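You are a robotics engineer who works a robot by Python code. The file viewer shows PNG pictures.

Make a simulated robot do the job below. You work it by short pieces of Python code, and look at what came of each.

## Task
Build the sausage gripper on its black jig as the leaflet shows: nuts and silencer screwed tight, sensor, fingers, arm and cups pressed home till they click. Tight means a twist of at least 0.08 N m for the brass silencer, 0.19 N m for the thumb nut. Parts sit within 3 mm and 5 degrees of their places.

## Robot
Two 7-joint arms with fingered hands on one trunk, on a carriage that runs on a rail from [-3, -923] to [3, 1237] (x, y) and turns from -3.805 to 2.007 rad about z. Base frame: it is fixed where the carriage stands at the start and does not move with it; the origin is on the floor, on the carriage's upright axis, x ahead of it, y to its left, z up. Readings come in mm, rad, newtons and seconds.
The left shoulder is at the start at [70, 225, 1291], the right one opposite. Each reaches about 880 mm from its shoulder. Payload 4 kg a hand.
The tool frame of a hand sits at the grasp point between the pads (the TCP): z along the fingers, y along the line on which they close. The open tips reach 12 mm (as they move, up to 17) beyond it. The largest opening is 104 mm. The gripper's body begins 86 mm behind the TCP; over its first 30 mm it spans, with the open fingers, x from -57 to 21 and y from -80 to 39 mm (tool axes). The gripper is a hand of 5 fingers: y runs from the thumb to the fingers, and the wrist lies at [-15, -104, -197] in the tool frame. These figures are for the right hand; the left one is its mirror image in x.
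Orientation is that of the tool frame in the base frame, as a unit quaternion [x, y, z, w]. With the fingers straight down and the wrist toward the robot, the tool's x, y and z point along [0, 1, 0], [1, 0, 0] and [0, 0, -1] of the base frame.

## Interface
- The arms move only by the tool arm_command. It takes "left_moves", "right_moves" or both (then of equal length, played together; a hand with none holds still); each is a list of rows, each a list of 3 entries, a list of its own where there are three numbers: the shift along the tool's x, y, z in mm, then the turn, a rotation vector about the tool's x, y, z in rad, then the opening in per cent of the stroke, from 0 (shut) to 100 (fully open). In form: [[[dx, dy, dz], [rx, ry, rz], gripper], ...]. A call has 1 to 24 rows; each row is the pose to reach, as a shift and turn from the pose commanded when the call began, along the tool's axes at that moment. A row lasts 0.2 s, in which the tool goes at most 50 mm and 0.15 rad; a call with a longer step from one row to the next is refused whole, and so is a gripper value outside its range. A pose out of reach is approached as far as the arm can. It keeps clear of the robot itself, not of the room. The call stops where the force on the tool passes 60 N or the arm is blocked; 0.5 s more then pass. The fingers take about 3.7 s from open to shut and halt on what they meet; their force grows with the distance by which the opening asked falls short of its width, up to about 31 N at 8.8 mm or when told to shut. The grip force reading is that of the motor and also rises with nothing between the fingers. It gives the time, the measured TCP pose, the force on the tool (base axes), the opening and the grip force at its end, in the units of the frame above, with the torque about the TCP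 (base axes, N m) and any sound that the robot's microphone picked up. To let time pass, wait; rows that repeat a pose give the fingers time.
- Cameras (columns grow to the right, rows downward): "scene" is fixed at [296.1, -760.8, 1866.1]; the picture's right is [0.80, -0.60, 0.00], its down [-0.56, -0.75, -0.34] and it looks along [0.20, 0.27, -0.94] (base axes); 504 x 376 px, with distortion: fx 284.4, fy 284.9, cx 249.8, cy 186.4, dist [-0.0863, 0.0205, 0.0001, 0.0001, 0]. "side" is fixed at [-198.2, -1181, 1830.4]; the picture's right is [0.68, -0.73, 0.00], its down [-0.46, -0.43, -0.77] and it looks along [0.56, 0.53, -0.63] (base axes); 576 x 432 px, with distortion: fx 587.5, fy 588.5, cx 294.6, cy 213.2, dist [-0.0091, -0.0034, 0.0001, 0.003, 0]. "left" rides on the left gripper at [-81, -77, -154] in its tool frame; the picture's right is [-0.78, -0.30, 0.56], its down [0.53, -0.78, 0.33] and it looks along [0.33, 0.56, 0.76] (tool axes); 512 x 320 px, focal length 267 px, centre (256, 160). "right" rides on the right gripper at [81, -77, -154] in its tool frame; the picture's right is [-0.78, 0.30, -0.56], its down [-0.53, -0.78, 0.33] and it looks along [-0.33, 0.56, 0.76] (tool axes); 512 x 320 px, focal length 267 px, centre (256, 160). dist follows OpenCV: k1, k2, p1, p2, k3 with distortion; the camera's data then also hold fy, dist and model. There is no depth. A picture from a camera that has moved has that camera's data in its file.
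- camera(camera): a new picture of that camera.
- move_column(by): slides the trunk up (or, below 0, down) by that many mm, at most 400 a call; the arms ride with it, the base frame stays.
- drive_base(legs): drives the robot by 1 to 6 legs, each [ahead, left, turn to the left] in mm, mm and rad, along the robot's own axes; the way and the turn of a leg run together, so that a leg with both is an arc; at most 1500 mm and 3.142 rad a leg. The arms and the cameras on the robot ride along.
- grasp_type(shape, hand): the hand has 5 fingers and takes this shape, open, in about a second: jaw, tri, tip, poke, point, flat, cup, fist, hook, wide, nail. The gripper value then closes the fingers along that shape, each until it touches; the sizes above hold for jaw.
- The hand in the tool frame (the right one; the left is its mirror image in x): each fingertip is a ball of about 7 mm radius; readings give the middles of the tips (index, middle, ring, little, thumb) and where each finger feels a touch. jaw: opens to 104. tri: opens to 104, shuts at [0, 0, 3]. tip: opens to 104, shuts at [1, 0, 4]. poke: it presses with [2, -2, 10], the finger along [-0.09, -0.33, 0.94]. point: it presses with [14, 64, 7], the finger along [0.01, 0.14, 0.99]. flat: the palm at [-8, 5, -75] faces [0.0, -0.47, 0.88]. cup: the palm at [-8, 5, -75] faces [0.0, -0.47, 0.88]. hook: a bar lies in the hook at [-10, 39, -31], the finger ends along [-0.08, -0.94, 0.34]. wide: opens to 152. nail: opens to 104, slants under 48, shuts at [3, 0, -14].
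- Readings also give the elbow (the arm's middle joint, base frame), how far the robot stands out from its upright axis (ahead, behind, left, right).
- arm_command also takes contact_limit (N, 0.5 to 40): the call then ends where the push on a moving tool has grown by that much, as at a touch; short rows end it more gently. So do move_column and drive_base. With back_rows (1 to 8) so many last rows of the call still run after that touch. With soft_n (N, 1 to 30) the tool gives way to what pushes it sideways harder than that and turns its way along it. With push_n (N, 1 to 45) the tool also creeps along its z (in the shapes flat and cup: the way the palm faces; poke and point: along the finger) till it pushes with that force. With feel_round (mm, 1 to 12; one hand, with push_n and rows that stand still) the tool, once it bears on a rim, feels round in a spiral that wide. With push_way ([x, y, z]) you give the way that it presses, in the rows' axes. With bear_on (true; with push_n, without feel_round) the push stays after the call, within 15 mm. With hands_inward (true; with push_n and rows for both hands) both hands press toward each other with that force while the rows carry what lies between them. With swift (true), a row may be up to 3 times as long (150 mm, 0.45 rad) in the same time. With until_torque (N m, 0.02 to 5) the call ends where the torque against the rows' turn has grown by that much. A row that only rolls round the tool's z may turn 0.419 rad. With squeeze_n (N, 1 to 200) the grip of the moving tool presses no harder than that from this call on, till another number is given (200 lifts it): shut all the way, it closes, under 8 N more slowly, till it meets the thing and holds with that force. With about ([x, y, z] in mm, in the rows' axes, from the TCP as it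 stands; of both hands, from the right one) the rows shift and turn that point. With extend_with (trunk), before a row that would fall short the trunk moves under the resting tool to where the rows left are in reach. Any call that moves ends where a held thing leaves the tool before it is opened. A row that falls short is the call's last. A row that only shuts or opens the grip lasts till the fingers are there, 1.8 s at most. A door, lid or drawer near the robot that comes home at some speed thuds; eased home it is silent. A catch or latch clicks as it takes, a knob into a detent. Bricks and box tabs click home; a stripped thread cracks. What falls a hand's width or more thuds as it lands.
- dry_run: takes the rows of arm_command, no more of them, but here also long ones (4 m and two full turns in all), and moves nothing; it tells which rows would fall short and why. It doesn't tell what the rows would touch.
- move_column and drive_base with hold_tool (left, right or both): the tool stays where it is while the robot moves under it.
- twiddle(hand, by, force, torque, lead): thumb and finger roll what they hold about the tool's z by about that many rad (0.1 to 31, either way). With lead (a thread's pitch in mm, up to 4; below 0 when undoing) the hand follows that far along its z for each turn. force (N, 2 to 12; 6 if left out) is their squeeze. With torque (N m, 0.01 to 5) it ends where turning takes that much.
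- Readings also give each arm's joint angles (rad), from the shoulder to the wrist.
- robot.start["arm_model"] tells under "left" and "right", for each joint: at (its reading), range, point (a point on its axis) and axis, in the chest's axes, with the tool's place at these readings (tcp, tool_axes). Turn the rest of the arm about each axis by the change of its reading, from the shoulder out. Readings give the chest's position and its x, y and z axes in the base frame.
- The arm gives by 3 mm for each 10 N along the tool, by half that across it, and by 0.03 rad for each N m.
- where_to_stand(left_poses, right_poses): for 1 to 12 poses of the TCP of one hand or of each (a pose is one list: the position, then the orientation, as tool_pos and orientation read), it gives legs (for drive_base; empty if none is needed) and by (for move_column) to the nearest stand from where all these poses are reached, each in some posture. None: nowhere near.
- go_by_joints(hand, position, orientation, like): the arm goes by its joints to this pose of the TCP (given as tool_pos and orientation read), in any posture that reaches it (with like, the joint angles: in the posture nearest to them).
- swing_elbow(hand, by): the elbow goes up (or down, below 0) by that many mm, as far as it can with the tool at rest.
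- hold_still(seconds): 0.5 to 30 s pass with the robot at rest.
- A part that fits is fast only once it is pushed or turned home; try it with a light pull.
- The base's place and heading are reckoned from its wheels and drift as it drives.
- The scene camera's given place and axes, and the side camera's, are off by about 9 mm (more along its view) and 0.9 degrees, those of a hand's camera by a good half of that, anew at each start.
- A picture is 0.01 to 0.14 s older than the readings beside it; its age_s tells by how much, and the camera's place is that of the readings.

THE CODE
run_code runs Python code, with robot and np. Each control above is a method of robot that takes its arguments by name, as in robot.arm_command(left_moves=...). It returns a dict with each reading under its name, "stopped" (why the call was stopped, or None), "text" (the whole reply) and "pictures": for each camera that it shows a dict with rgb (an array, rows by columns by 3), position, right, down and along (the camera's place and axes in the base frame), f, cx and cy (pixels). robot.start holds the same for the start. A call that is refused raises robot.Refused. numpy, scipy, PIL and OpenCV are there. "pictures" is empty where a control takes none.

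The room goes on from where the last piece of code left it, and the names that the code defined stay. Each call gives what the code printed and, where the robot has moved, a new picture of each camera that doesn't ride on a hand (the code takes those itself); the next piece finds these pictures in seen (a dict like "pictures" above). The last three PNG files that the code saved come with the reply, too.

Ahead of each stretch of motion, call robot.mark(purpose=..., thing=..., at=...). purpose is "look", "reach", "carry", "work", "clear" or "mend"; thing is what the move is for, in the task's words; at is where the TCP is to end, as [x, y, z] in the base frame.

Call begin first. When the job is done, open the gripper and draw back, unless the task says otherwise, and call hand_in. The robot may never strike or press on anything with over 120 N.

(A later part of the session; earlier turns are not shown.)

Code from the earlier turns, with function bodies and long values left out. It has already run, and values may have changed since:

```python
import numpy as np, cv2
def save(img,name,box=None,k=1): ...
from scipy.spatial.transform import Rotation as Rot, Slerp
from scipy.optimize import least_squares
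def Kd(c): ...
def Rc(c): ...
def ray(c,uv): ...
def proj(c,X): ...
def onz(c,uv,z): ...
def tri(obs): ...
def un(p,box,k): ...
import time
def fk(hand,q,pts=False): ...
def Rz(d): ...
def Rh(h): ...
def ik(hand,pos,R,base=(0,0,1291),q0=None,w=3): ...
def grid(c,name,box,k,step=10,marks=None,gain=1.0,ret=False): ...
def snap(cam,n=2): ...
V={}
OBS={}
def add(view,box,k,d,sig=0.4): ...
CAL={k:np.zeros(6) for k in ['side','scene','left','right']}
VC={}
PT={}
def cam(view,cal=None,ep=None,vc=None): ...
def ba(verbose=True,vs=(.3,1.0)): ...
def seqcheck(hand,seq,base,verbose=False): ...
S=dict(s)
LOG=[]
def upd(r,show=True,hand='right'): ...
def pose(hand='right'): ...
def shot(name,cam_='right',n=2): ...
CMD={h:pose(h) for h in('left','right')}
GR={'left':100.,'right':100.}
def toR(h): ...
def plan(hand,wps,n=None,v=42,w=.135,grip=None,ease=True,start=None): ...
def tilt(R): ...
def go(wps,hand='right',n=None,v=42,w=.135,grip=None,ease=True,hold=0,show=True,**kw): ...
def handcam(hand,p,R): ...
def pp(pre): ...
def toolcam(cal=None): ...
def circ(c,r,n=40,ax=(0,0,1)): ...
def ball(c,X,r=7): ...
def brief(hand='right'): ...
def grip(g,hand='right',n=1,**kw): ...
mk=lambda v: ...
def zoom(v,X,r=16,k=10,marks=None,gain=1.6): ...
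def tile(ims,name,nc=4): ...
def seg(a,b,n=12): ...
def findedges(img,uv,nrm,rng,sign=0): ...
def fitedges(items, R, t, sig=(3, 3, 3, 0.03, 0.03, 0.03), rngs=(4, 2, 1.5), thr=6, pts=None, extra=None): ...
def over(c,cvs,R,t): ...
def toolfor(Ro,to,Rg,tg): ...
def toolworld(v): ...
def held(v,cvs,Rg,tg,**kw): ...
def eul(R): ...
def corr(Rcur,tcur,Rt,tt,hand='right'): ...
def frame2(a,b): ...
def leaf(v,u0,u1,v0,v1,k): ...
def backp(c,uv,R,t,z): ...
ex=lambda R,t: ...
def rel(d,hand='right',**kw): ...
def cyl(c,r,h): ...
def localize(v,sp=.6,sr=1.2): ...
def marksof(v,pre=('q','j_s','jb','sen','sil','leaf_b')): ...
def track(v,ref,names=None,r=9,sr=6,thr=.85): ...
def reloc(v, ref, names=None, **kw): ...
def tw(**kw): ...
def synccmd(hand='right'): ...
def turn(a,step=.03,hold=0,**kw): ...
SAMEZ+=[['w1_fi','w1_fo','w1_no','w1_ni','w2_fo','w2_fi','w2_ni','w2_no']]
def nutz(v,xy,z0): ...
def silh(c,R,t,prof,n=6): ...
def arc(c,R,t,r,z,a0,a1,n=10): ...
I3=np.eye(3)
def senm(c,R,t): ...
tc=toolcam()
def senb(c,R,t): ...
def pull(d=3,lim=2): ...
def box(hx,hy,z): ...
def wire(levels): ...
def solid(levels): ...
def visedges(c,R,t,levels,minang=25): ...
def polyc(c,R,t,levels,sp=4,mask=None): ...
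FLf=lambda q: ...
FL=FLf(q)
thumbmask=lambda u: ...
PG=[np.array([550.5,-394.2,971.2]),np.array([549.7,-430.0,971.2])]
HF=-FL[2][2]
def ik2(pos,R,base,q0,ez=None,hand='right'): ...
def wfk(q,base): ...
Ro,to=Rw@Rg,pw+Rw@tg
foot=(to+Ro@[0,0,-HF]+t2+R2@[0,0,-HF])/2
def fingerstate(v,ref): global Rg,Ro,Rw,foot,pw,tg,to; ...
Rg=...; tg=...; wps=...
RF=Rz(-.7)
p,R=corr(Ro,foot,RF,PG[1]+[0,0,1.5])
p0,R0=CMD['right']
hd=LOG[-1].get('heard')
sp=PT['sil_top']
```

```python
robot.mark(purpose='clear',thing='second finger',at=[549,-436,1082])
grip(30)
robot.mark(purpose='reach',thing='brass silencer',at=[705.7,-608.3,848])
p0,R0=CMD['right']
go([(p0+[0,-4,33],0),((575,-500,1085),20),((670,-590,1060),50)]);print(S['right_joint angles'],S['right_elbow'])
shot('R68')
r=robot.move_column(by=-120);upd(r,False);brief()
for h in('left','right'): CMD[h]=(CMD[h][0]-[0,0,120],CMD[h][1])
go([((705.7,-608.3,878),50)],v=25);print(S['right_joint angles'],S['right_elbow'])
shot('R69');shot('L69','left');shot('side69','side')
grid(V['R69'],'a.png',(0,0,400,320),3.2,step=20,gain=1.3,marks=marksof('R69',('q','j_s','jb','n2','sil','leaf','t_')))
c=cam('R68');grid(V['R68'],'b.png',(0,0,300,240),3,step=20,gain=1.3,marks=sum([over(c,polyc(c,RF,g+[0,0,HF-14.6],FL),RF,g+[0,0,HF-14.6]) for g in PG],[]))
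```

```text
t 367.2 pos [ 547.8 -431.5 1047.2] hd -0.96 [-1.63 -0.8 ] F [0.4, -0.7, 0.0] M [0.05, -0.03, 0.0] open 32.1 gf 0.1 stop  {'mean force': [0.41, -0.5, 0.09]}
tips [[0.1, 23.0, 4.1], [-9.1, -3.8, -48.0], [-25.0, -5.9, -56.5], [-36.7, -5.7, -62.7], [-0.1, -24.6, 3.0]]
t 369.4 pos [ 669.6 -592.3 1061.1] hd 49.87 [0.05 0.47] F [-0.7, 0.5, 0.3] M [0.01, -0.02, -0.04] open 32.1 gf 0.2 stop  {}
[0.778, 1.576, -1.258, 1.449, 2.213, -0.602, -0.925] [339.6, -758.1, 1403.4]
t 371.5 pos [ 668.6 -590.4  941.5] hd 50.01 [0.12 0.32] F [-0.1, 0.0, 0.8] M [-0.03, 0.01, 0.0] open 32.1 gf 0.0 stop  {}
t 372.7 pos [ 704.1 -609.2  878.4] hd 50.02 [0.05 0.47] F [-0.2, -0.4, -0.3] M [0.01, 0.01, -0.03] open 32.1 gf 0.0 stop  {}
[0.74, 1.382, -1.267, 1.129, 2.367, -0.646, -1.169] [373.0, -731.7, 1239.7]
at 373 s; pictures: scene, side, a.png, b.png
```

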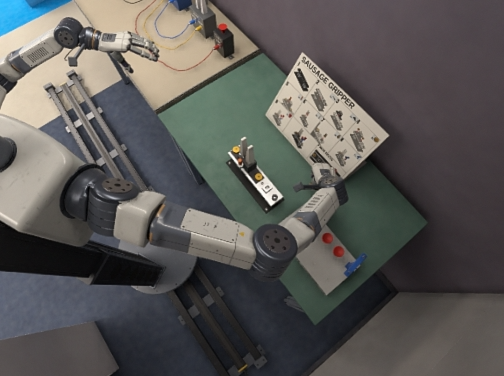

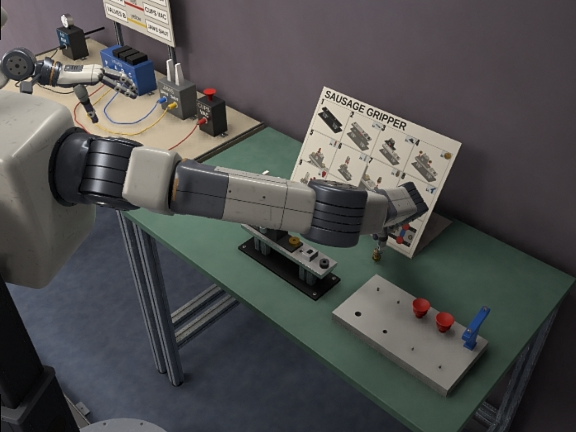

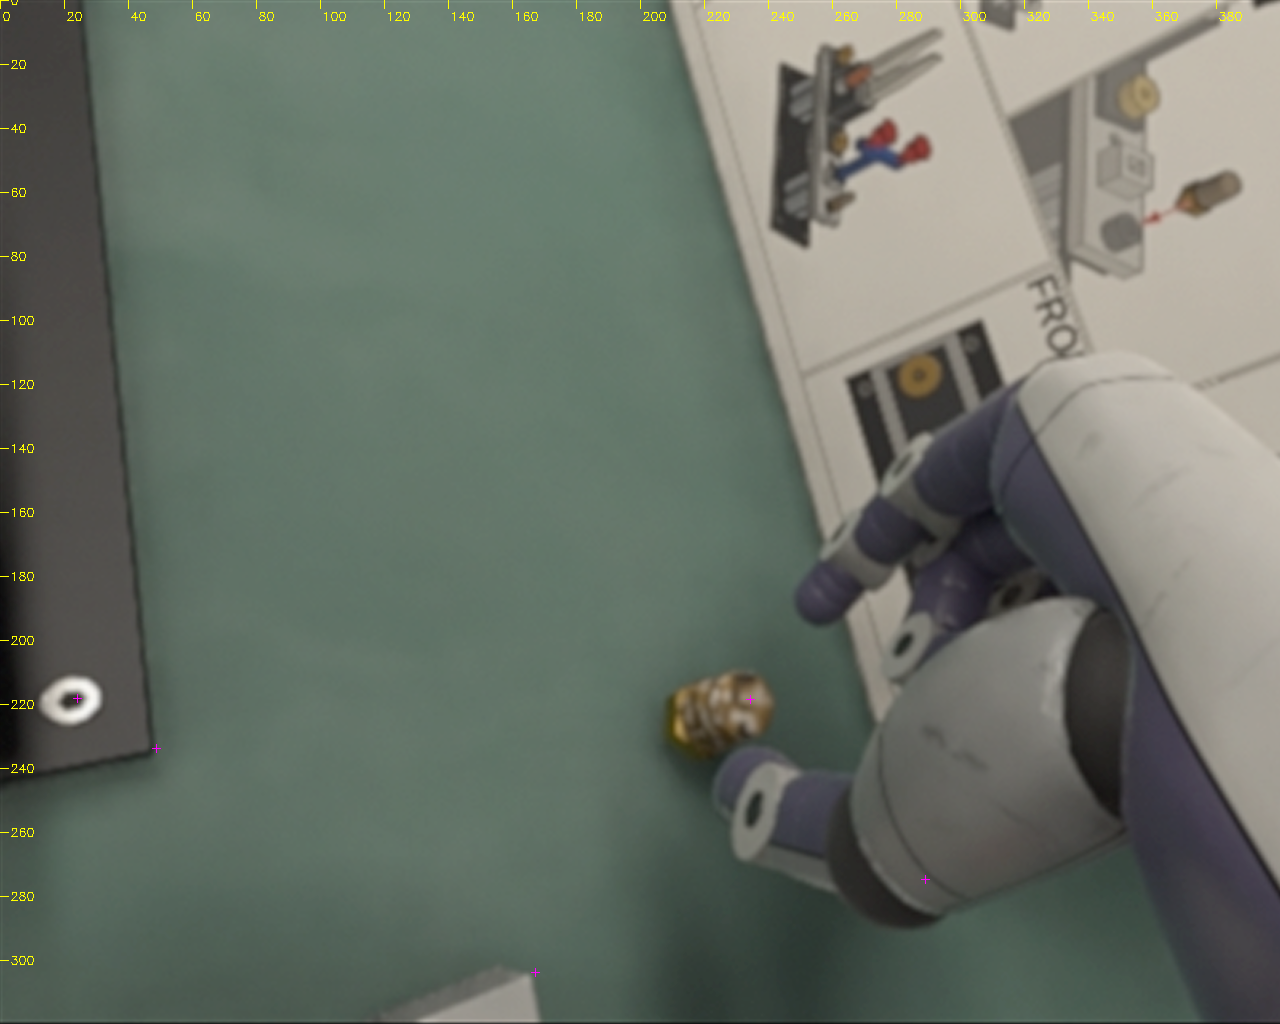

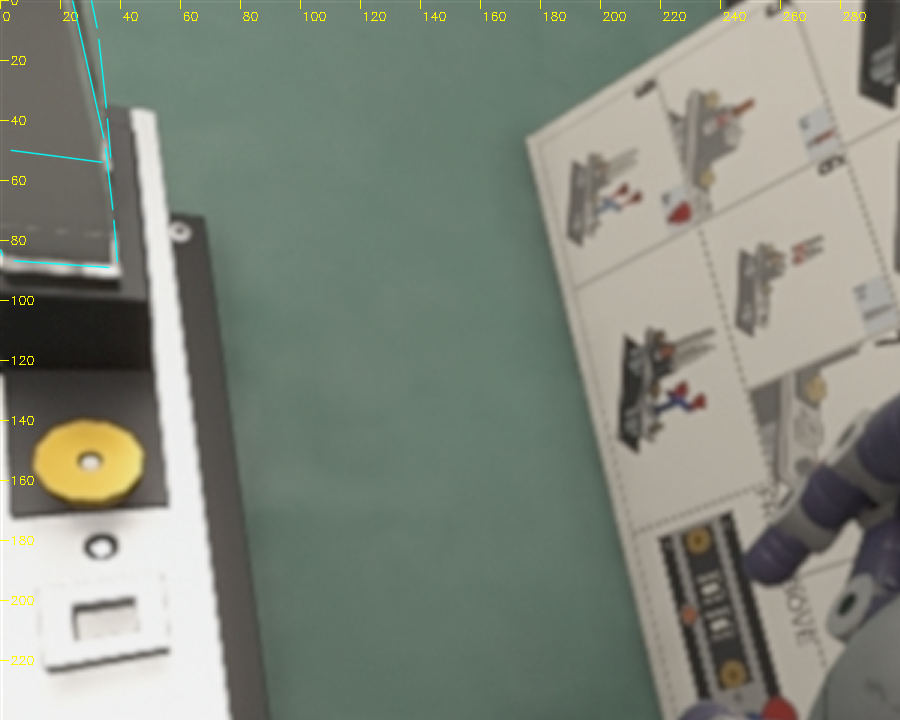

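```python
add('R69',(0,0),3.2,{'j_s_fr':(71,700,.7),'jb_fr':(153,751,.6),'t_fl':(531,975,.6)});print(localize('R69'))
def redv(c):
    c=dict(c);im=c['rgb'].astype(float);g=np.clip(128+(im[...,0]-im[...,1])/(im[...,0]+im[...,1]+10)*500,0,255);c['rgb']=np.repeat(g[...,None],3,2).astype(np.uint8);return c
def hullc(c,R,t,circles,n=48,mask=None):
    X=np.vstack([circ((0,0,z),r,61)[:-1] for r,z in circles]);u=proj(c,X@R.T+t)
    idx=cv2.convexHull(u.astype(np.float32),returnPoints=False)[:,0];idx=np.r_[idx,idx[0]];sl=np.r_[0,np.cumsum(np.linalg.norm(np.diff(u[idx],axis=0),axis=1))]
    tt=np.linspace(0,sl[-1],n);Y=np.stack([np.interp(tt,sl,X[idx,k]) for k in range(3)],1)
    if mask is None: return [Y]
    ok=mask(proj(c,Y@R.T+t));return [Y[g] for g in np.split(np.arange(n),np.where(np.diff(ok))[0]+1) if ok[g[0]] and len(g)>1]
SC=lambda q:[(q[0]-2.5,0),(q[0]-.7,-1),(q[0],-3),(q[1],-q[2]),(q[1],-q[2]-5)]
def silm(c,R,t,q,mask=None):
    cv=silh(c,R,t,[(q[0],-4,q[0],-13)],5)+[arc(c,R,t,q[0]-.5,-1,100,260,12),arc(c,R,t,q[1],-q[2],-80,80,12)]
    if mask is not None: cv=[cu[mask(proj(c,cu@R.T+t))] for cu in cv];cv=[cu for cu in cv if len(cu)>1]
    return cv
q=np.r_[7.5,9,27,sp];VS=['R30','R52','R61','R21','R12','R69','R62','R53']
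for rng in(3,2,2):
    D=[]
    for v in VS:
        c=redv(cam(v));uv=[proj(c,cu+q[3:]) for cu in silm(c,I3,q[3:],q)];nr=np.vstack([np.gradient(u,axis=0) for u in uv])[:,::-1]*[1,-1];nr/=np.linalg.norm(nr,axis=1)[:,None];uv=np.vstack(uv)
        off,m=findedges(c['rgb'],uv,nr,rng);D.append((c,uv+off[:,None]*nr,nr*(m>8)[:,None]))
    def f(x):
        z=np.concatenate([((proj(c,np.vstack(silm(c,I3,x[3:],x))+x[3:])-u)*nr).sum(1) for c,u,nr in D])/.5;return z/(1+z**2)**.35
    q=least_squares(f,q).x
print(q);SQ=q[:3].copy();sp=q[3:].copy()
tile([zoom(v,sp-[0,0,15],r=22,k=320/44+1e-6,gain=1.3,marks=over(cam(v),silm(cam(v),I3,sp,SQ),I3,sp)) for v in['R30','R52','R12','R69']],'a.png',4)
c=redv(cam('R69'));_,X=fitedges([(c,silm(c,I3,sp,SQ))],I3,sp,sig=(2,2,.01,1e-4,1e-4,1e-4),thr=6,rngs=(3,2,1.5));pw,Rw=toolworld('R69');print(pw,Rw.T@(X-pw))
```

```text
[ 0.533  0.248  0.07   0.186 -0.431  0.024]
[   8.257    9.346   25.424  704.926 -608.286  856.336]
fit n 32 mad 0.27 t [ 705.04 -608.32  856.34] drot deg [ 0. -0. -0.] sd [0.17 0.12 0.01] [0.01 0.01 0.01]
[ 704.765 -607.731  879.32 ] [-0.761 -0.201 22.98 ]
at 373 s; pictures: a.png
```

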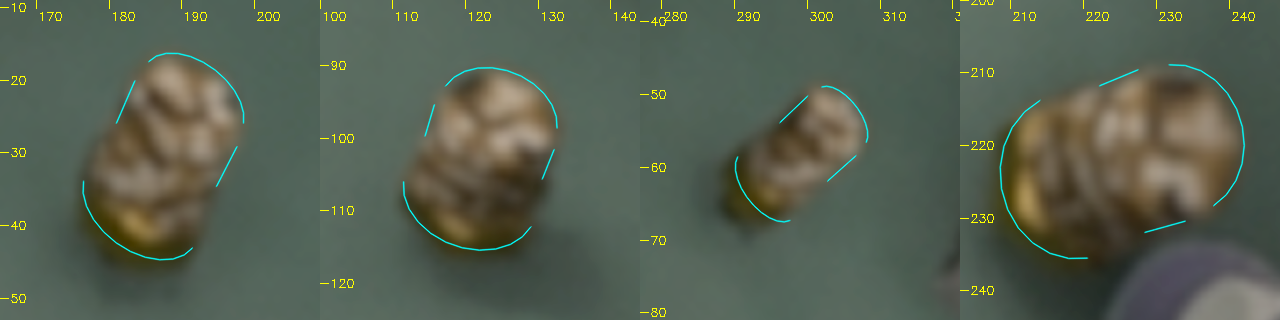

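```python
d=X-pw-Rw@[.8,-.9,0];d[2]=849.5-pw[2]
rel(d,v=8)
shot('R70');pw,Rw=reloc('R70','R69');c=redv(cam('R70'));_,X=fitedges([(c,silm(c,I3,sp,SQ))],I3,sp,sig=(2,2,.01,1e-4,1e-4,1e-4),thr=6,rngs=(3,2,1.5))
Rg,tg=Rw.T.copy(),Rw.T@(X-pw);print(tg)
def heldr(v,cvs,Rg,tg,**kw):
    c=toolcam();c['rgb']=V[v]['rgb'];return fitedges([(redv(c),cvs)],Rg,tg,**kw)
if abs(tg[0]-.8)<1 and abs(tg[1]+1)<1.5:
    grip(0,squeeze_n=12)
    robot.mark(purpose='carry',thing='brass silencer',at=[548.6,-573,930])
    rel([-3,1,30],v=12)
    shot('R71');R_,t_=heldr('R71',silm(tc,Rg,tg,SQ,thumbmask),Rg,tg,sig=(1,1,.3,.05,.05,1e-4),thr=6,rngs=(4,3,2,1.5))
    tile([grid(V[v],'',(200,170,300,260),5,step=20,gain=1.3,marks=over(tc,silm(tc,a,b,SQ),a,b),ret=True) for v,a,b in[('R70',Rg,tg),('R71',R_,t_)]],'a.png',2)
```

```text
t 374.1 pos [ 705.8 -610.   848.7] hd 50.01 [0.12 0.32] F [-0.1, 0.1, 0.2] M [0.01, -0.02, 0.02] open 32.1 gf 0.1 stop  {}
reloc [-0.35  0.59  0.13  0.29  0.3   0.92] {'j_s_fr': 0.3, 'jb_fr': 0.0, 't_fl': 0.4}
fit n 33 mad 0.51 t [ 704.25 -608.7   856.34] drot deg [0. 0. 0.] sd [0.19 0.15 0.01] [0.01 0.01 0.01]
[ 1.309 -1.077 -8.147]
t 375.9 pos [ 705.9 -609.8  848.7] hd 50.01 [0.12 0.32] F [0.2, 0.6, 0.6] M [-0.01, 0.03, 0.0] open 12.0 gf 11.9 stop  {'mean force': [0.03, -0.08, 0.04], 'touch': [[2.5, 9.2, 3.7], None, None, None, [1.2, -8.6, 2.5]]}
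tips [[2.4, 13.3, 4.0], [-8.3, -4.0, -54.5], [-23.5, -7.2, -60.8], [-36.5, -8.0, -66.5], [-0.1, -12.7, 2.7]]
t 377.1 pos [ 704.6 -607.8  878.4] hd 50.01 [0.08 0.22] F [0.2, -0.1, -0.7] M [-0.05, 0.0, -0.03] open 11.8 gf 12.2 stop  {'touch': [[0.4, 9.3, 3.7], None, None, None, [1.3, -8.0, 2.6]]}
fit n 24 mad 0.32 t [ 2.05  0.31 -8.18] drot deg [ 0.03 -1.32  0.  ] sd [0.28 0.38 0.29] [1.48 0.94 0.01]
at 377 s; pictures: scene, side, a.png
```

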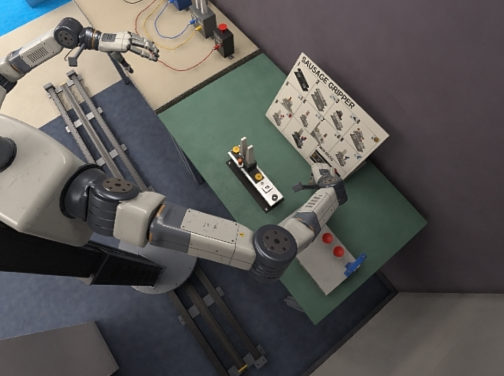

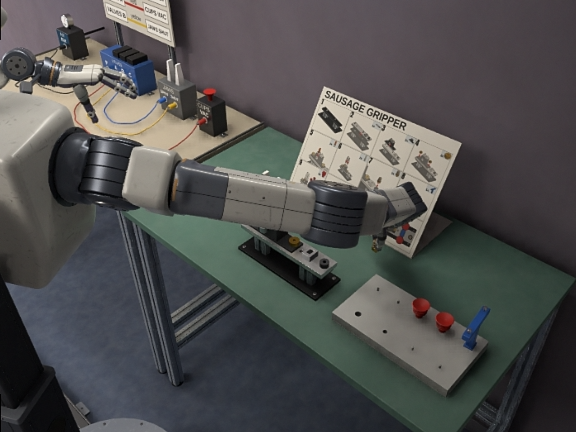

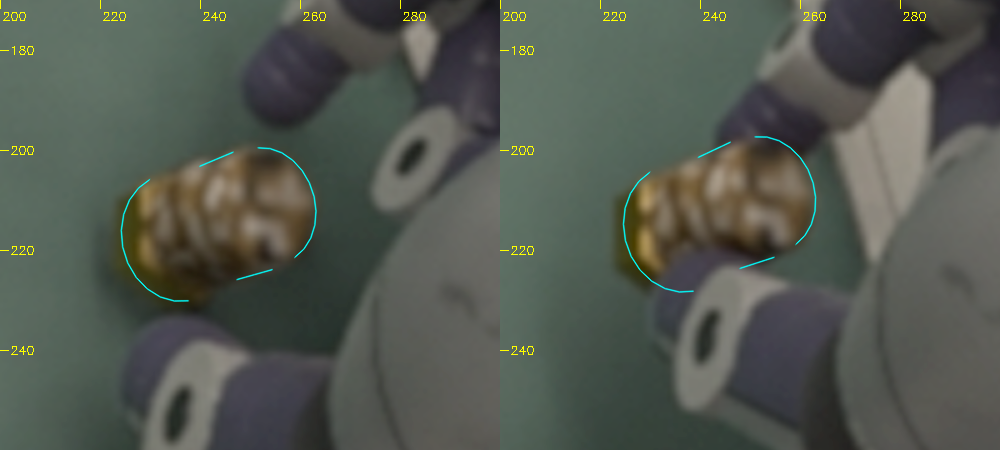

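```python
tg=np.array([1.6,.3,-7.8]);Rg=Rh(50).T;HS=36.
go([((660,-603,935),54),((571,-585,942),58)],v=32);print(S['right_joint angles'],S['right_elbow'])
shot('R72');shot('L72','left');shot('side72','side')
def shift(va,vb,u,r=6,sr=5):
    a=V[va]['rgb'].astype(np.float32);b=V[vb]['rgb'].astype(np.float32);T=a[u[1]-r:u[1]+r+1,u[0]-r:u[0]+r+1];I=b[u[1]-r-sr:u[1]+r+sr+1,u[0]-r-sr:u[0]+r+sr+1]
    M=cv2.resize(cv2.matchTemplate(I,T,cv2.TM_CCOEFF_NORMED),None,fx=10,fy=10,interpolation=cv2.INTER_CUBIC);j,i=np.unravel_index(M.argmax(),M.shape);return ((np.array([i,j])+.5)/10-.5-sr).round(2),round(float(M.max()),2)
for v in('R71','R72'): print([shift('R70',v,u) for u in[(255,212),(229,212)]])
grid(V['R72'],'a.png',(80,40,320,320),4.2,step=20,gain=1.4,marks=marksof('R72',('q','j_s','jb','n2')))
```

```text
t 378.8 pos [ 571.  -586.4  942.8] hd 57.95 [0.06 0.22] F [-0.1, 0.0, -0.7] M [0.02, 0.03, 0.0] open 11.8 gf 12.6 stop  {'touch': [[1.1, 8.6, 3.6], None, None, None, [1.3, -7.3, 2.8]]}
[0.674, 1.794, -1.346, 1.772, 2.44, -0.452, -1.204] [295.3, -778.5, 1337.7]
[(array([ 0.25, -2.15]), 1.0), (array([-0.15, -0.75]), 0.97)]
[(array([ 0.05, -2.25]), 0.96), (array([ 0.25, -0.55]), 0.93)]
at 379 s; pictures: scene, side, a.png
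```

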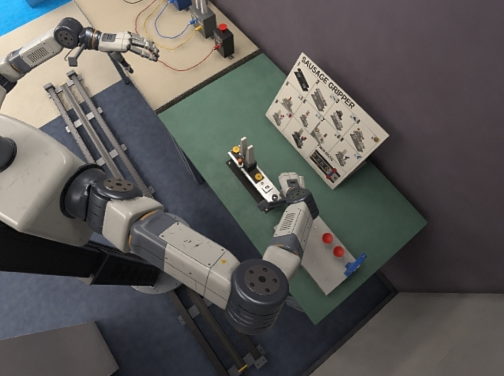

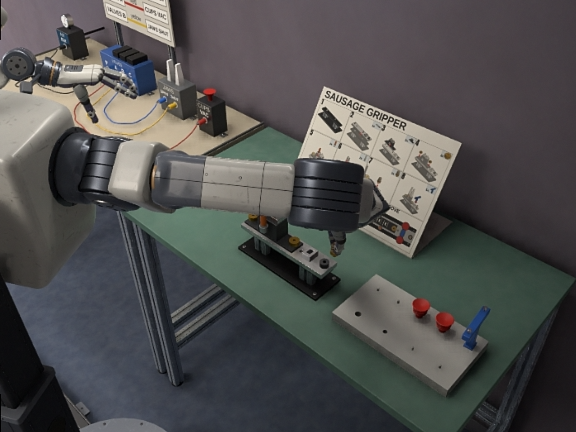

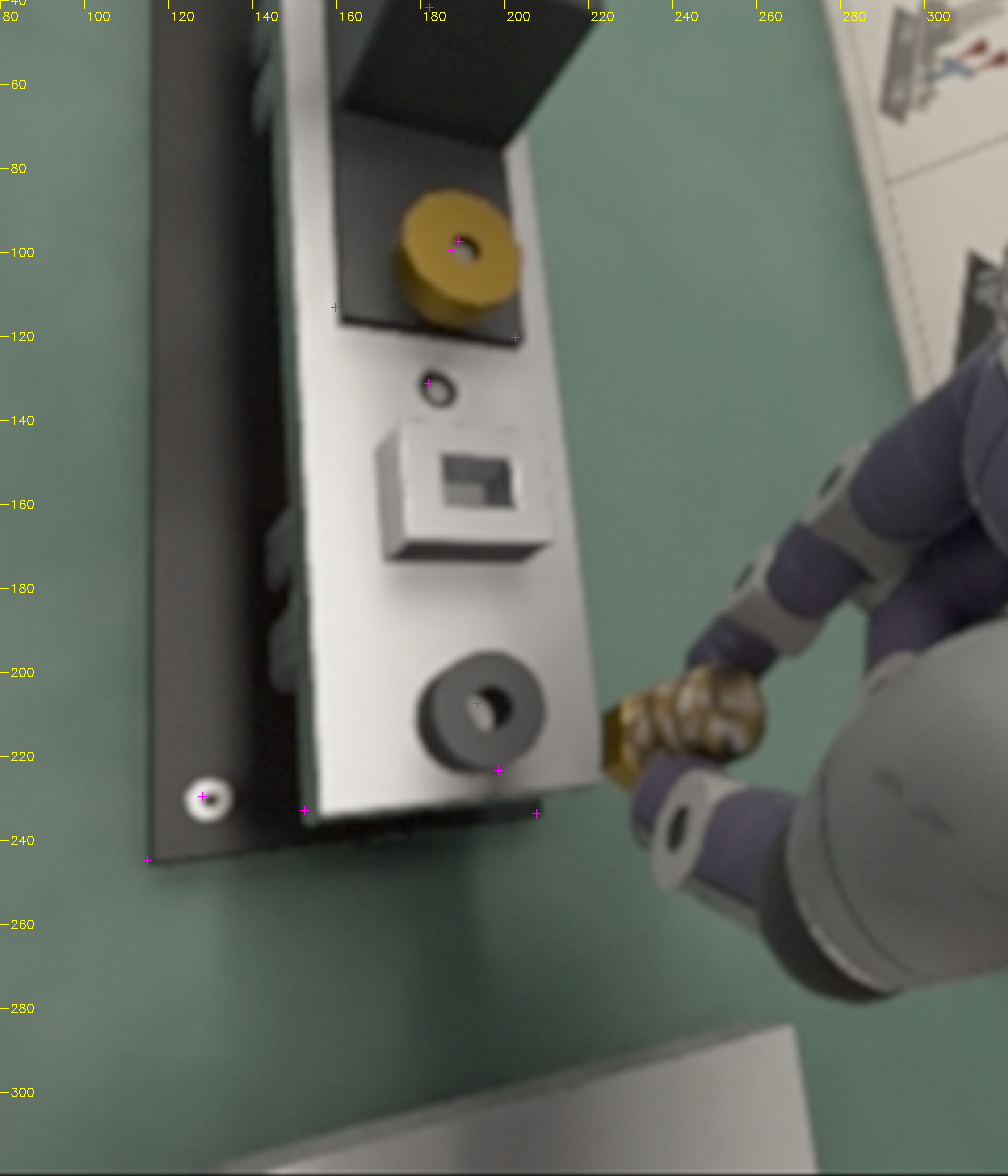

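```python
add('R72',(80,40),4.2,{'q_boss':(489.5,707.5,.35),'q_hs':(438,389),'n2_top':(466,247),'q_br':(319,815),'q_bl':(603,783,.8),'j_s_nr':(210,800),'jb_nr':(153,861,.8),'q_m1':(523,342,.7),'q_m2':(341,316,.7),'t_fl':(793,1026),'k1':(441,452),'k2':(510,458),'k3':(516,510),'k4':(443,509)},.45)
add('R20',(100,40),4.5,{'k1':(420,887),'k2':(482,889),'k3':(482,943),'k4':(420,941)},.7)
add('R68',(0,0),3,{'k1':(72,605),'k2':(136,596),'k4':(76,642),'n2_top':(90,460),'q_hs':(101,546),'leaf_bl':(525,138),'j_s_fl':(180,231),'jb_fl':(205,216)},.6)
SAMEZ.append(['k1','k2','k3','k4']);SAMEZ.append(['n1_top','n2_top'])
t0=time.time();ba(False,vs=(.7,1.2));pp(('q_b','k','n1','n2'));print(CAL['right'],VC['R72'],time.time()-t0);tc=toolcam()
pw,Rw=toolworld('R72');bx=onz(cam('R72'),OBS['R72']['q_boss'][:2],PT['q_boss'][2])
tipT=np.array([1.2,-.7,28.2]);axT=tg-tipT;axT/=np.linalg.norm(axT)
Dr=Rot.from_rotvec(np.cross(Rw@axT,[0,0,1])*.6).as_matrix()
p,R=corr(I3,pw+Rw@tipT,Dr,bx+[0,0,2.5]);p0=CMD['right'][0]
go([(p0+(p-p0)*[.8,.8,.4],R),(p,R)],n=5)
shot('R73');pw,Rw=reloc('R73','R72');print('tip',pw+Rw@tipT,'boss',bx)
shot('side73','side');shot('L73','left')
tile([zoom(v,bx+[0,0,14],r=rr,k=400/(2*rr)+1e-6,gain=1.4,marks=[proj(cam(v),seg(bx,bx+[0,0,40]))]) for v,rr in[('R73',36),('side73',16),('L73',18)]],'a.png',3)
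```

```text
q_boss [ 549.  -573.3  902.6]; q_br [ 521.  -587.9  890.4]; n2_top [ 549.7 -481.1  911.3]; n1_top [ 549.8 -345.3  911.4]; k1 [ 542.5 -524.5  905.6]; k2 [ 557.1 -524.6  905.6]; k3 [ 556.9 -535.6  905.6]; k4 [ 542.5 -535.8  905.6]; q_bl [ 577.3 -587.9  890.3]
[ 2.932 -0.527  2.097  6.91   2.928 -4.594] [-1.376  0.51  -0.231  0.26   0.349  0.316] 29.83845829963684
t 380.3 pos [ 550.6 -573.9  933.4] hd 57.95 [ 0.96 -0.39] F [0.1, 0.6, -0.4] M [0.07, -0.01, 0.01] open 11.8 gf 12.0 stop  {'touch': [[0.8, 9.3, 3.6], None, None, None, [1.3, -7.7, 3.0]]}
reloc [ 0.41 -0.19 -0.85 -0.11  0.53 -0.19] {'q_hs': 0.1, 'q_br': 0.4, 'j_s_nr': 0.0, 'jb_nr': 0.2, 'q_m1': 0.1, 'q_m2': 0.6, 't_fl': 0.3, 'k1': 0.2, 'k2': 0.1, 'k3': 0.1, 'k4': 0.2}
tip [ 549.501 -572.952  905.285] boss [ 549.216 -573.294  902.606]
at 380 s; pictures: scene, side, a.png
```

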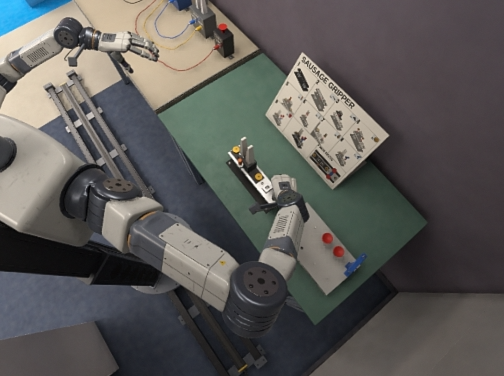

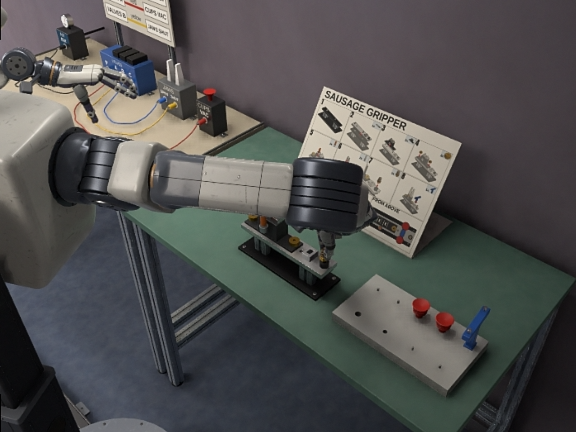

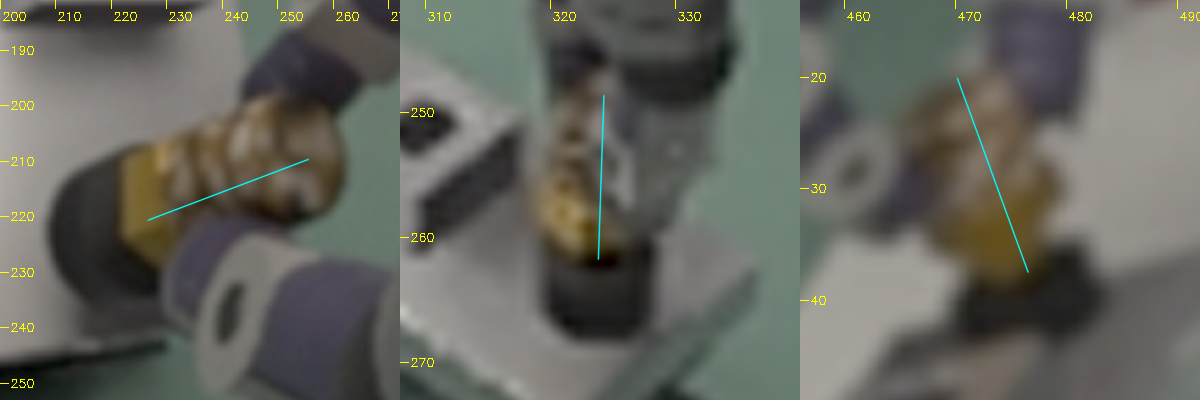

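```python
p0,R0=CMD['right']
go([(p0+[-.3,-.2,-1.2],R0),(p0+[-.3,-.2,-11],R0)],v=1.2,ease=False,contact_limit=2.5)
shot('R74');pw,Rw=reloc('R74','R72');print('tip',pw+Rw@tipT,'boss',bx,[shift('R73','R74',u) for u in[(255,212),(226,220)]])
shot('side74','side');shot('L74','left')
tile([zoom(v,bx+[0,0,14],r=rr,k=400/(2*rr)+1e-6,gain=1.4,marks=[proj(cam(v),seg(bx,bx+[0,0,40]))]) for v,rr in[('R74',36),('side74',16),('L74',18)]],'a.png',3)
```

```text
t 382.4 pos [ 549.2 -574.5  926.8] hd 57.95 [ 0.99 -0.28] F [0.6, -0.2, -0.1] M [0.02, -0.01, 0.02] open 11.1 gf 12.2 stop stopped in row 8 (right hand): the force on the tool changed by as much as was asked {'touch': [[0.6, 7.9, 4.0], None, None, None, [1.2, -8.4, 2.5]]}
reloc [ 0.56 -0.51 -0.13  0.04  0.66 -0.28] {'q_hs': 0.1, 'q_br': 0.8, 'j_s_nr': 0.4, 'jb_nr': 0.4, 'q_m1': 0.3, 'q_m2': 0.5, 't_fl': 0.5, 'k1': 0.1, 'k2': 0.2, 'k3': 0.4, 'k4': 0.1}
tip [ 549.347 -573.248  899.   ] boss [ 549.216 -573.294  902.606] [(array([-0.55,  1.05]), 1.0), (array([-0.25, -0.25]), 0.98)]
at 382 s; pictures: scene, side, a.png
```

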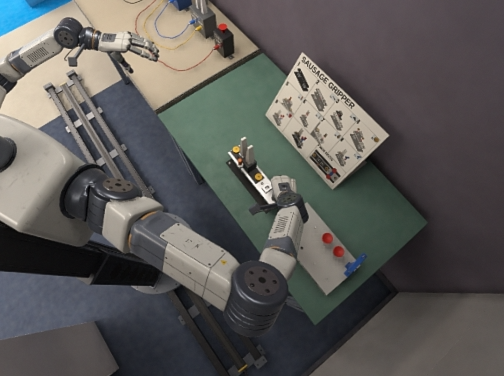

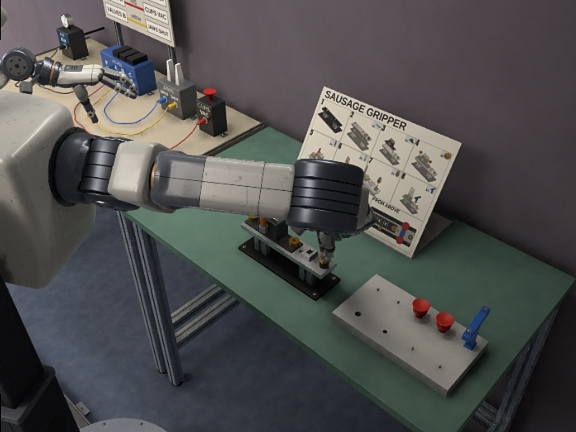

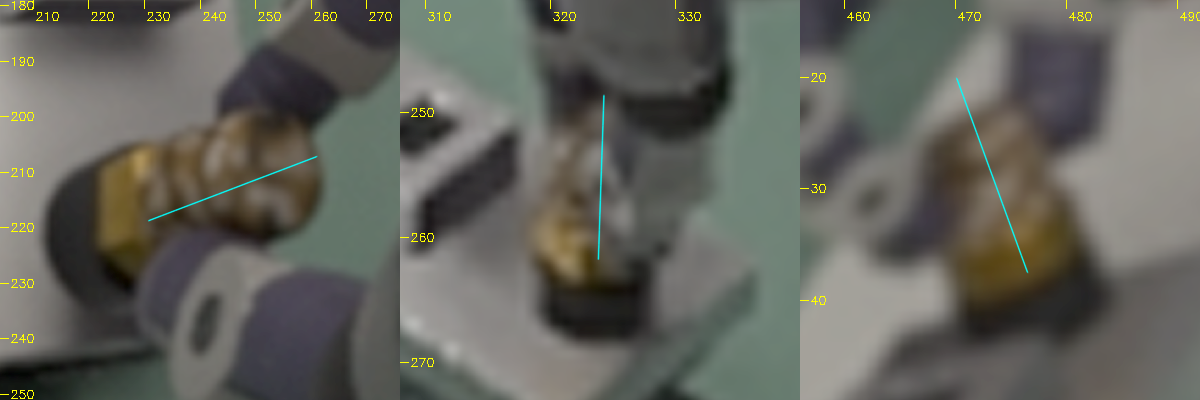

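```python
robot.mark(purpose='work',thing='brass silencer',at=[549.3,-574.3,923])
r=tw(by=10,lead=1.0,torque=0.11,force=9)
def silz(v,z0):
    c=redv(cam(v));t=np.array([bx[0],bx[1],z0]);return fitedges([(c,silm(c,I3,t,SQ,thumbmask)[:-1])],I3,t,sig=(.2,.2,10,1e-4,1e-4,1e-4),thr=6,rngs=(4,3,2,1.5))[1]
shot('R75');pw,Rw=reloc('R75','R72');print(pw);silz('R74',935);silz('R75',933.5)
shot('side75','side');shot('L75','left')
tile([zoom(v,bx+[0,0,14],r=rr,k=400/(2*rr)+1e-6,gain=1.4,marks=[proj(cam(v),seg(bx,bx+[0,0,40]))]) for v,rr in[('R75',36),('side75',16),('L75',18)]],'a.png',3)
```

```text
t 408.8 pos [ 550.1 -574.5  925.2] hd 57.95 [ 0.99 -0.28] F [0.6, 0.1, -0.2] M [-0.01, 0.0, -0.04] open 16.0 gf 0.2 stop  {'fingers rolled': 10.053, 'strokes': 13}
[4.7, 16.4, 3.5] [-5.0, -17.5, 2.7]
strokes: 13
reloc [-0.03 -1.42  0.2  -0.88  0.97 -0.58] {'q_hs': 0.1, 'q_br': 1.1, 'j_s_nr': 0.6, 'jb_nr': 0.7, 'q_m1': 0.2, 'q_m2': 0.5, 't_fl': 0.4, 'k1': 0.2, 'k2': 0.3, 'k3': 0.4, 'k4': 0.2}
[ 550.816 -573.988  925.168]
fit n 19 mad 0.55 t [ 549.2  -573.17  933.34] drot deg [ 0. -0. -0.] sd [0.2  0.16 0.42] [0.01 0.01 0.01]
fit n 20 mad 0.46 t [ 549.18 -573.09  929.84] drot deg [ 0.  0. -0.] sd [0.2  0.13 0.38] [0.01 0.01 0.01]
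at 409 s; pictures: scene, side, a.png
```

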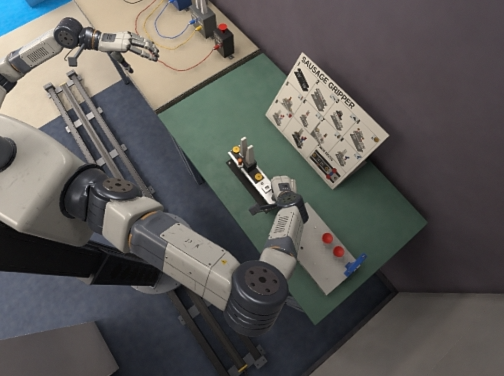

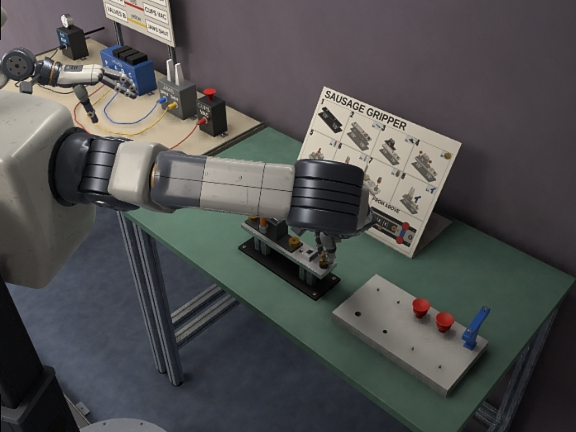

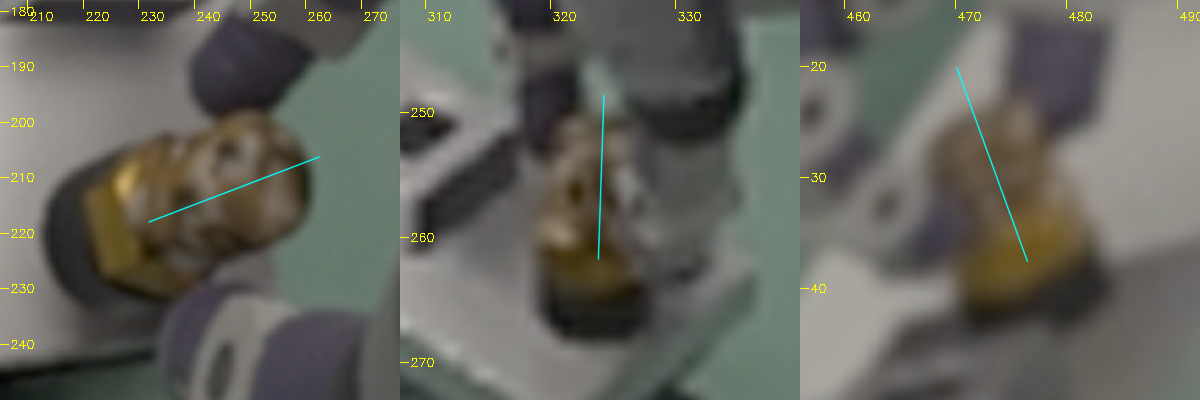

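```python
r=robot.arm_command(right_moves=[[[1.1,0,.8],[0,0,0],17]]);upd(r,False);brief()
r=tw(by=14,lead=1.0,torque=0.11,force=9)
shot('R76');pw,Rw=reloc('R76','R72');print(pw);silz('R76',929.5)
shot('side76','side');shot('L76','left')
tile([zoom(v,bx+[0,0,14],r=rr,k=400/(2*rr)+1e-6,gain=1.4,marks=[proj(cam(v),seg(bx,bx+[0,0,40]))]) for v,rr in[('R76',36),('side76',16),('L76',18)]],'a.png',3)
```

```text
t 409.4 pos [ 547.2 -574.4  924.3] hd 57.95 [ 0.99 -0.28] F [-0.4, -0.5, 0.1] M [0.0, -0.01, 0.01] open 16.5 gf 0.1 stop  {}
t 460.9 pos [ 537.1 -579.5  925.5] hd 130.86 [0.24 0.33] F [-0.5, -3.2, 0.2] M [-0.03, 0.02, -0.01] open 0.0 gf 20.1 stop the grip shut on nothing {'mean force': [-0.78, -3.19, 0.72], 'fingers rolled': 6.877, 'strokes': 9}
[1.6, 2.0, 3.7] [1.6, -7.9, 4.2]
stopped: the grip shut on nothing
reloc [-0.2  -0.45 -0.33 -0.31  0.15  0.  ] {'q_br': 0.6, 'j_s_nr': 0.2, 'jb_nr': 1.0}
[ 537.491 -580.176  926.175]
fit n 5 mad 0.18 t [ 549.18 -573.29  929.5 ] drot deg [0. 0. 0.] sd [ 0.15  0.2  10.  ] [0.01 0.01 0.01]
at 462 s; pictures: scene, side, a.png
```

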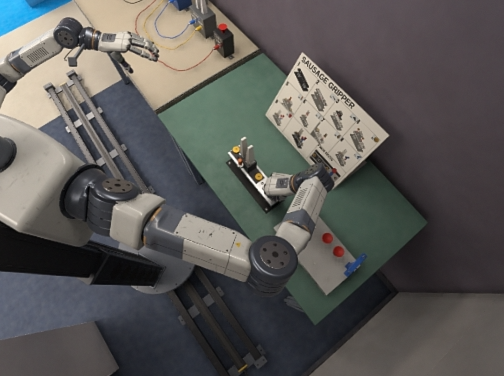

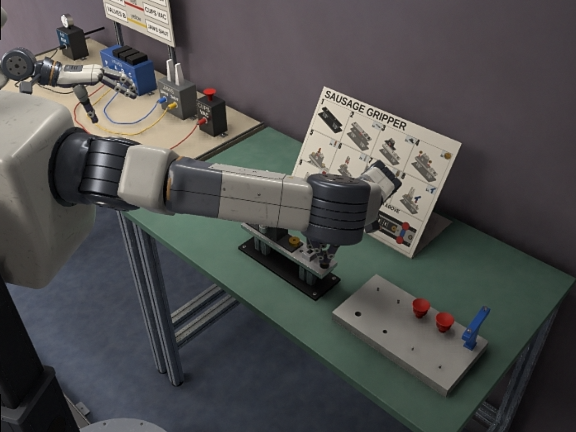

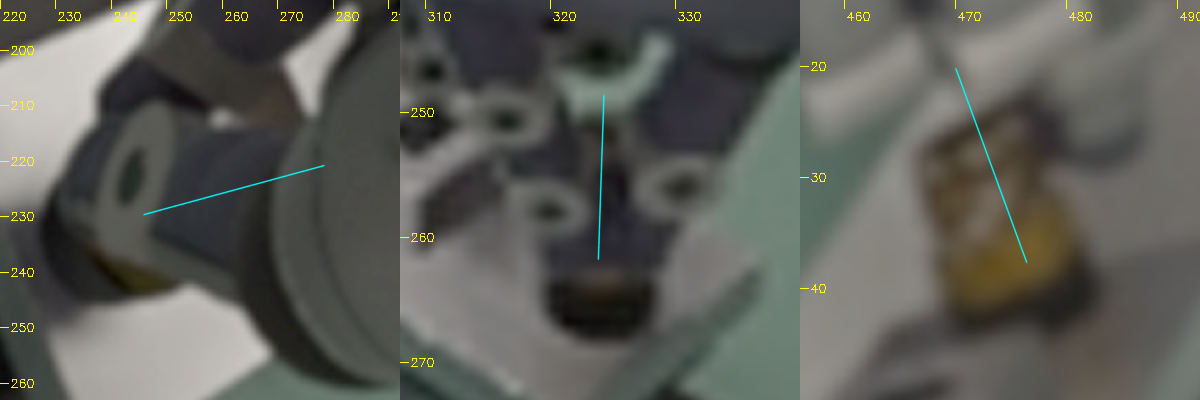

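```python
robot.mark(purpose='mend',thing='brass silencer',at=[549,-573.5,924])
p,R=pose();CMD['right']=(p,R);GR['right']=0
d=robot.dry_run(right_moves=[[[0,0,0],[0,0,0],0]]);k=[k for k in d if k.startswith('right fingertips')][0];e=(np.array(d[k])-(np.array(S['right_fingertips'])@R.T+p)).mean(0);print(e)
CMD['right']=(p+e,R);off=CMD['right'][0]-pw
go([(CMD['right'][0]+R@[2.5,0,0],R)],n=1,grip=31,hold=1)
R1=Rh(128);go([(np.array([bx[0],bx[1],924.3])+off*[1,.5,1]-R1@[.8,-.5,0],R1)],n=4,contact_limit=5)
shot('R77');grid(V['R77'],'a.png',(60,40,330,320),3.6,step=20,gain=1.4,marks=marksof('R77',('q','j_s','jb','n2','k','t_')))
```

```text
[0.807 0.717 0.718]
t 462.8 pos [ 534.5 -580.4  927.1] hd 130.86 [0.35 0.37] F [0.1, -0.1, 0.0] M [0.02, 0.02, 0.0] open 29.9 gf 0.1 stop  {}
t 464.0 pos [ 549.6 -572.2  923.6] hd 127.92 [0. 0.] F [-0.3, -0.3, -0.2] M [0.0, 0.01, 0.01] open 29.8 gf 0.1 stop  {}
at 464 s; pictures: scene, side, a.png
```

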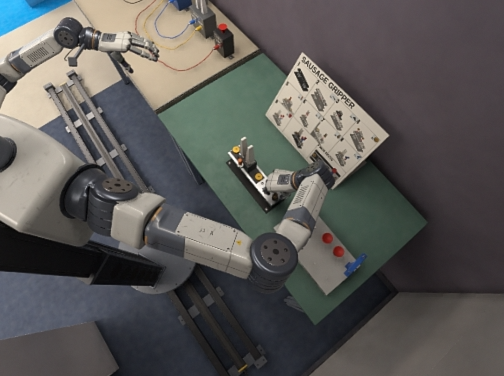

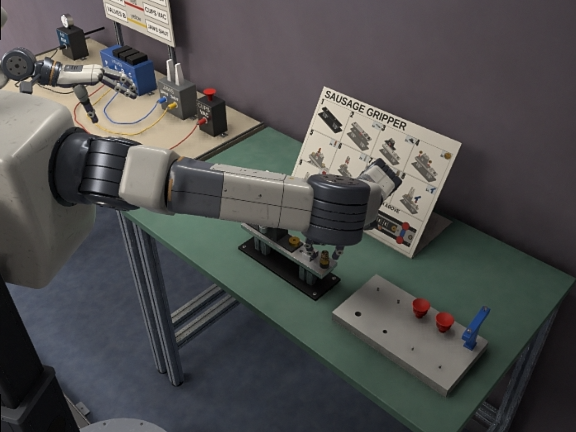

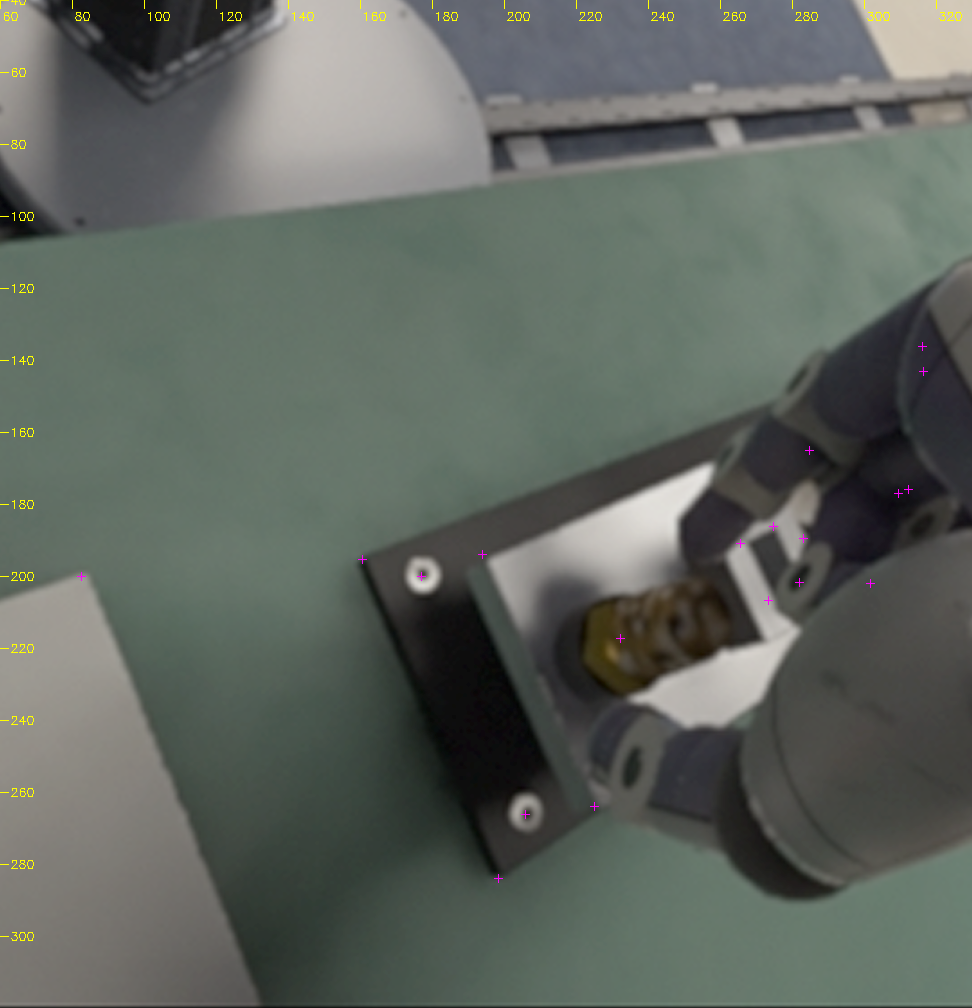

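```python
add('R77',(60,40),3.6,{'j_s_nr':(424,575),'j_s_fr':(528,812),'jb_nr':(363,557,.8),'jb_fr':(500,876,.8),'t_nl':(87,571)},.45);print(localize('R77'));pw,Rw=toolworld('R77');c=cam('R77')
print(pw,onz(c,(486/3.6+60,561/3.6+40),890.4),PT['q_br'],Rw.T@(bx-pw))
grid(V['R77'],'a.png',(180,175,300,275),8,step=20,gain=1.7,marks=[proj(c,circ(bx,12)),proj(c,circ(bx-[0,0,12],12)),proj(c,circ(bx+[0,0,27],7.7)),proj(c,[PT[k] for k in('k1','k2','k3','k4','k1')]),proj(c,[PT[k] for k in('q_fr','q_br','q_bl')])])
```

```text
[ 0.214 -0.684 -0.129 -0.601 -0.205  0.254]
[ 550.456 -571.838  922.555] [ 522.911 -588.586  890.4  ] [ 521.014 -587.88   890.381] [ 1.857 -0.369 19.951]
at 464 s; pictures: a.png
```

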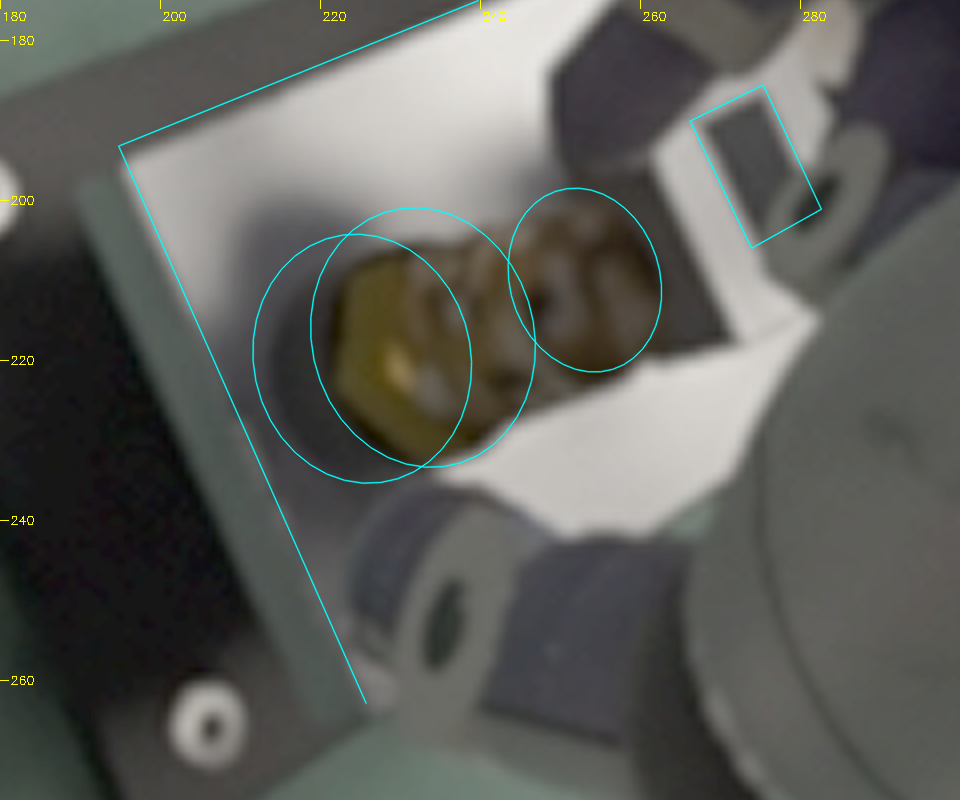

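```python
robot.mark(purpose='work',thing='brass silencer',at=[549.6,-572.5,924])
grip(0,squeeze_n=16)
shot('R78')
turn(.72,until_torque=.11)
print(S['right_fingertips'])
shot('R79')
tile([grid(V[v],'',(200,175,290,255),6,step=20,gain=1.7,ret=True) for v in('R78','R79')],'a.png',2)
```

```text
t 465.8 pos [ 550.5 -572.9  923.9] hd 127.92 [0. 0.] F [2.1, -1.2, 0.1] M [0.0, -0.02, -0.02] open 10.5 gf 15.5 stop  {'mean force': [0.48, -0.19, 0.41], 'touch': [[0.3, 8.2, 3.7], None, None, None, [0.3, -8.6, 2.8]]}
tips [[1.0, 12.4, 4.5], [-7.7, -3.6, -53.9], [-25.3, -6.9, -61.5], [-36.6, -6.9, -66.6], [-0.4, -13.7, 2.9]]
t 470.4 pos [ 551.4 -571.3  924.5] hd 105.87 [0.21 0.15] F [1.6, -0.6, 1.2] M [-0.01, 0.02, 0.11] open 10.0 gf 16.1 stop stopped in row 14 (right hand): the torque grew by the amount asked; the commanded pose is now the measured one {'touch': [[2.4, 7.5, 4.7], None, None, None, [1.9, -8.9, 2.2]]}
[[1.4, 10.1, 4.2], [-7.1, -2.0, -58.7], [-25.1, -4.1, -65.6], [-36.9, -5.4, -71.5], [-0.4, -13.7, 2.9]]
at 470 s; pictures: scene, side, a.png
```

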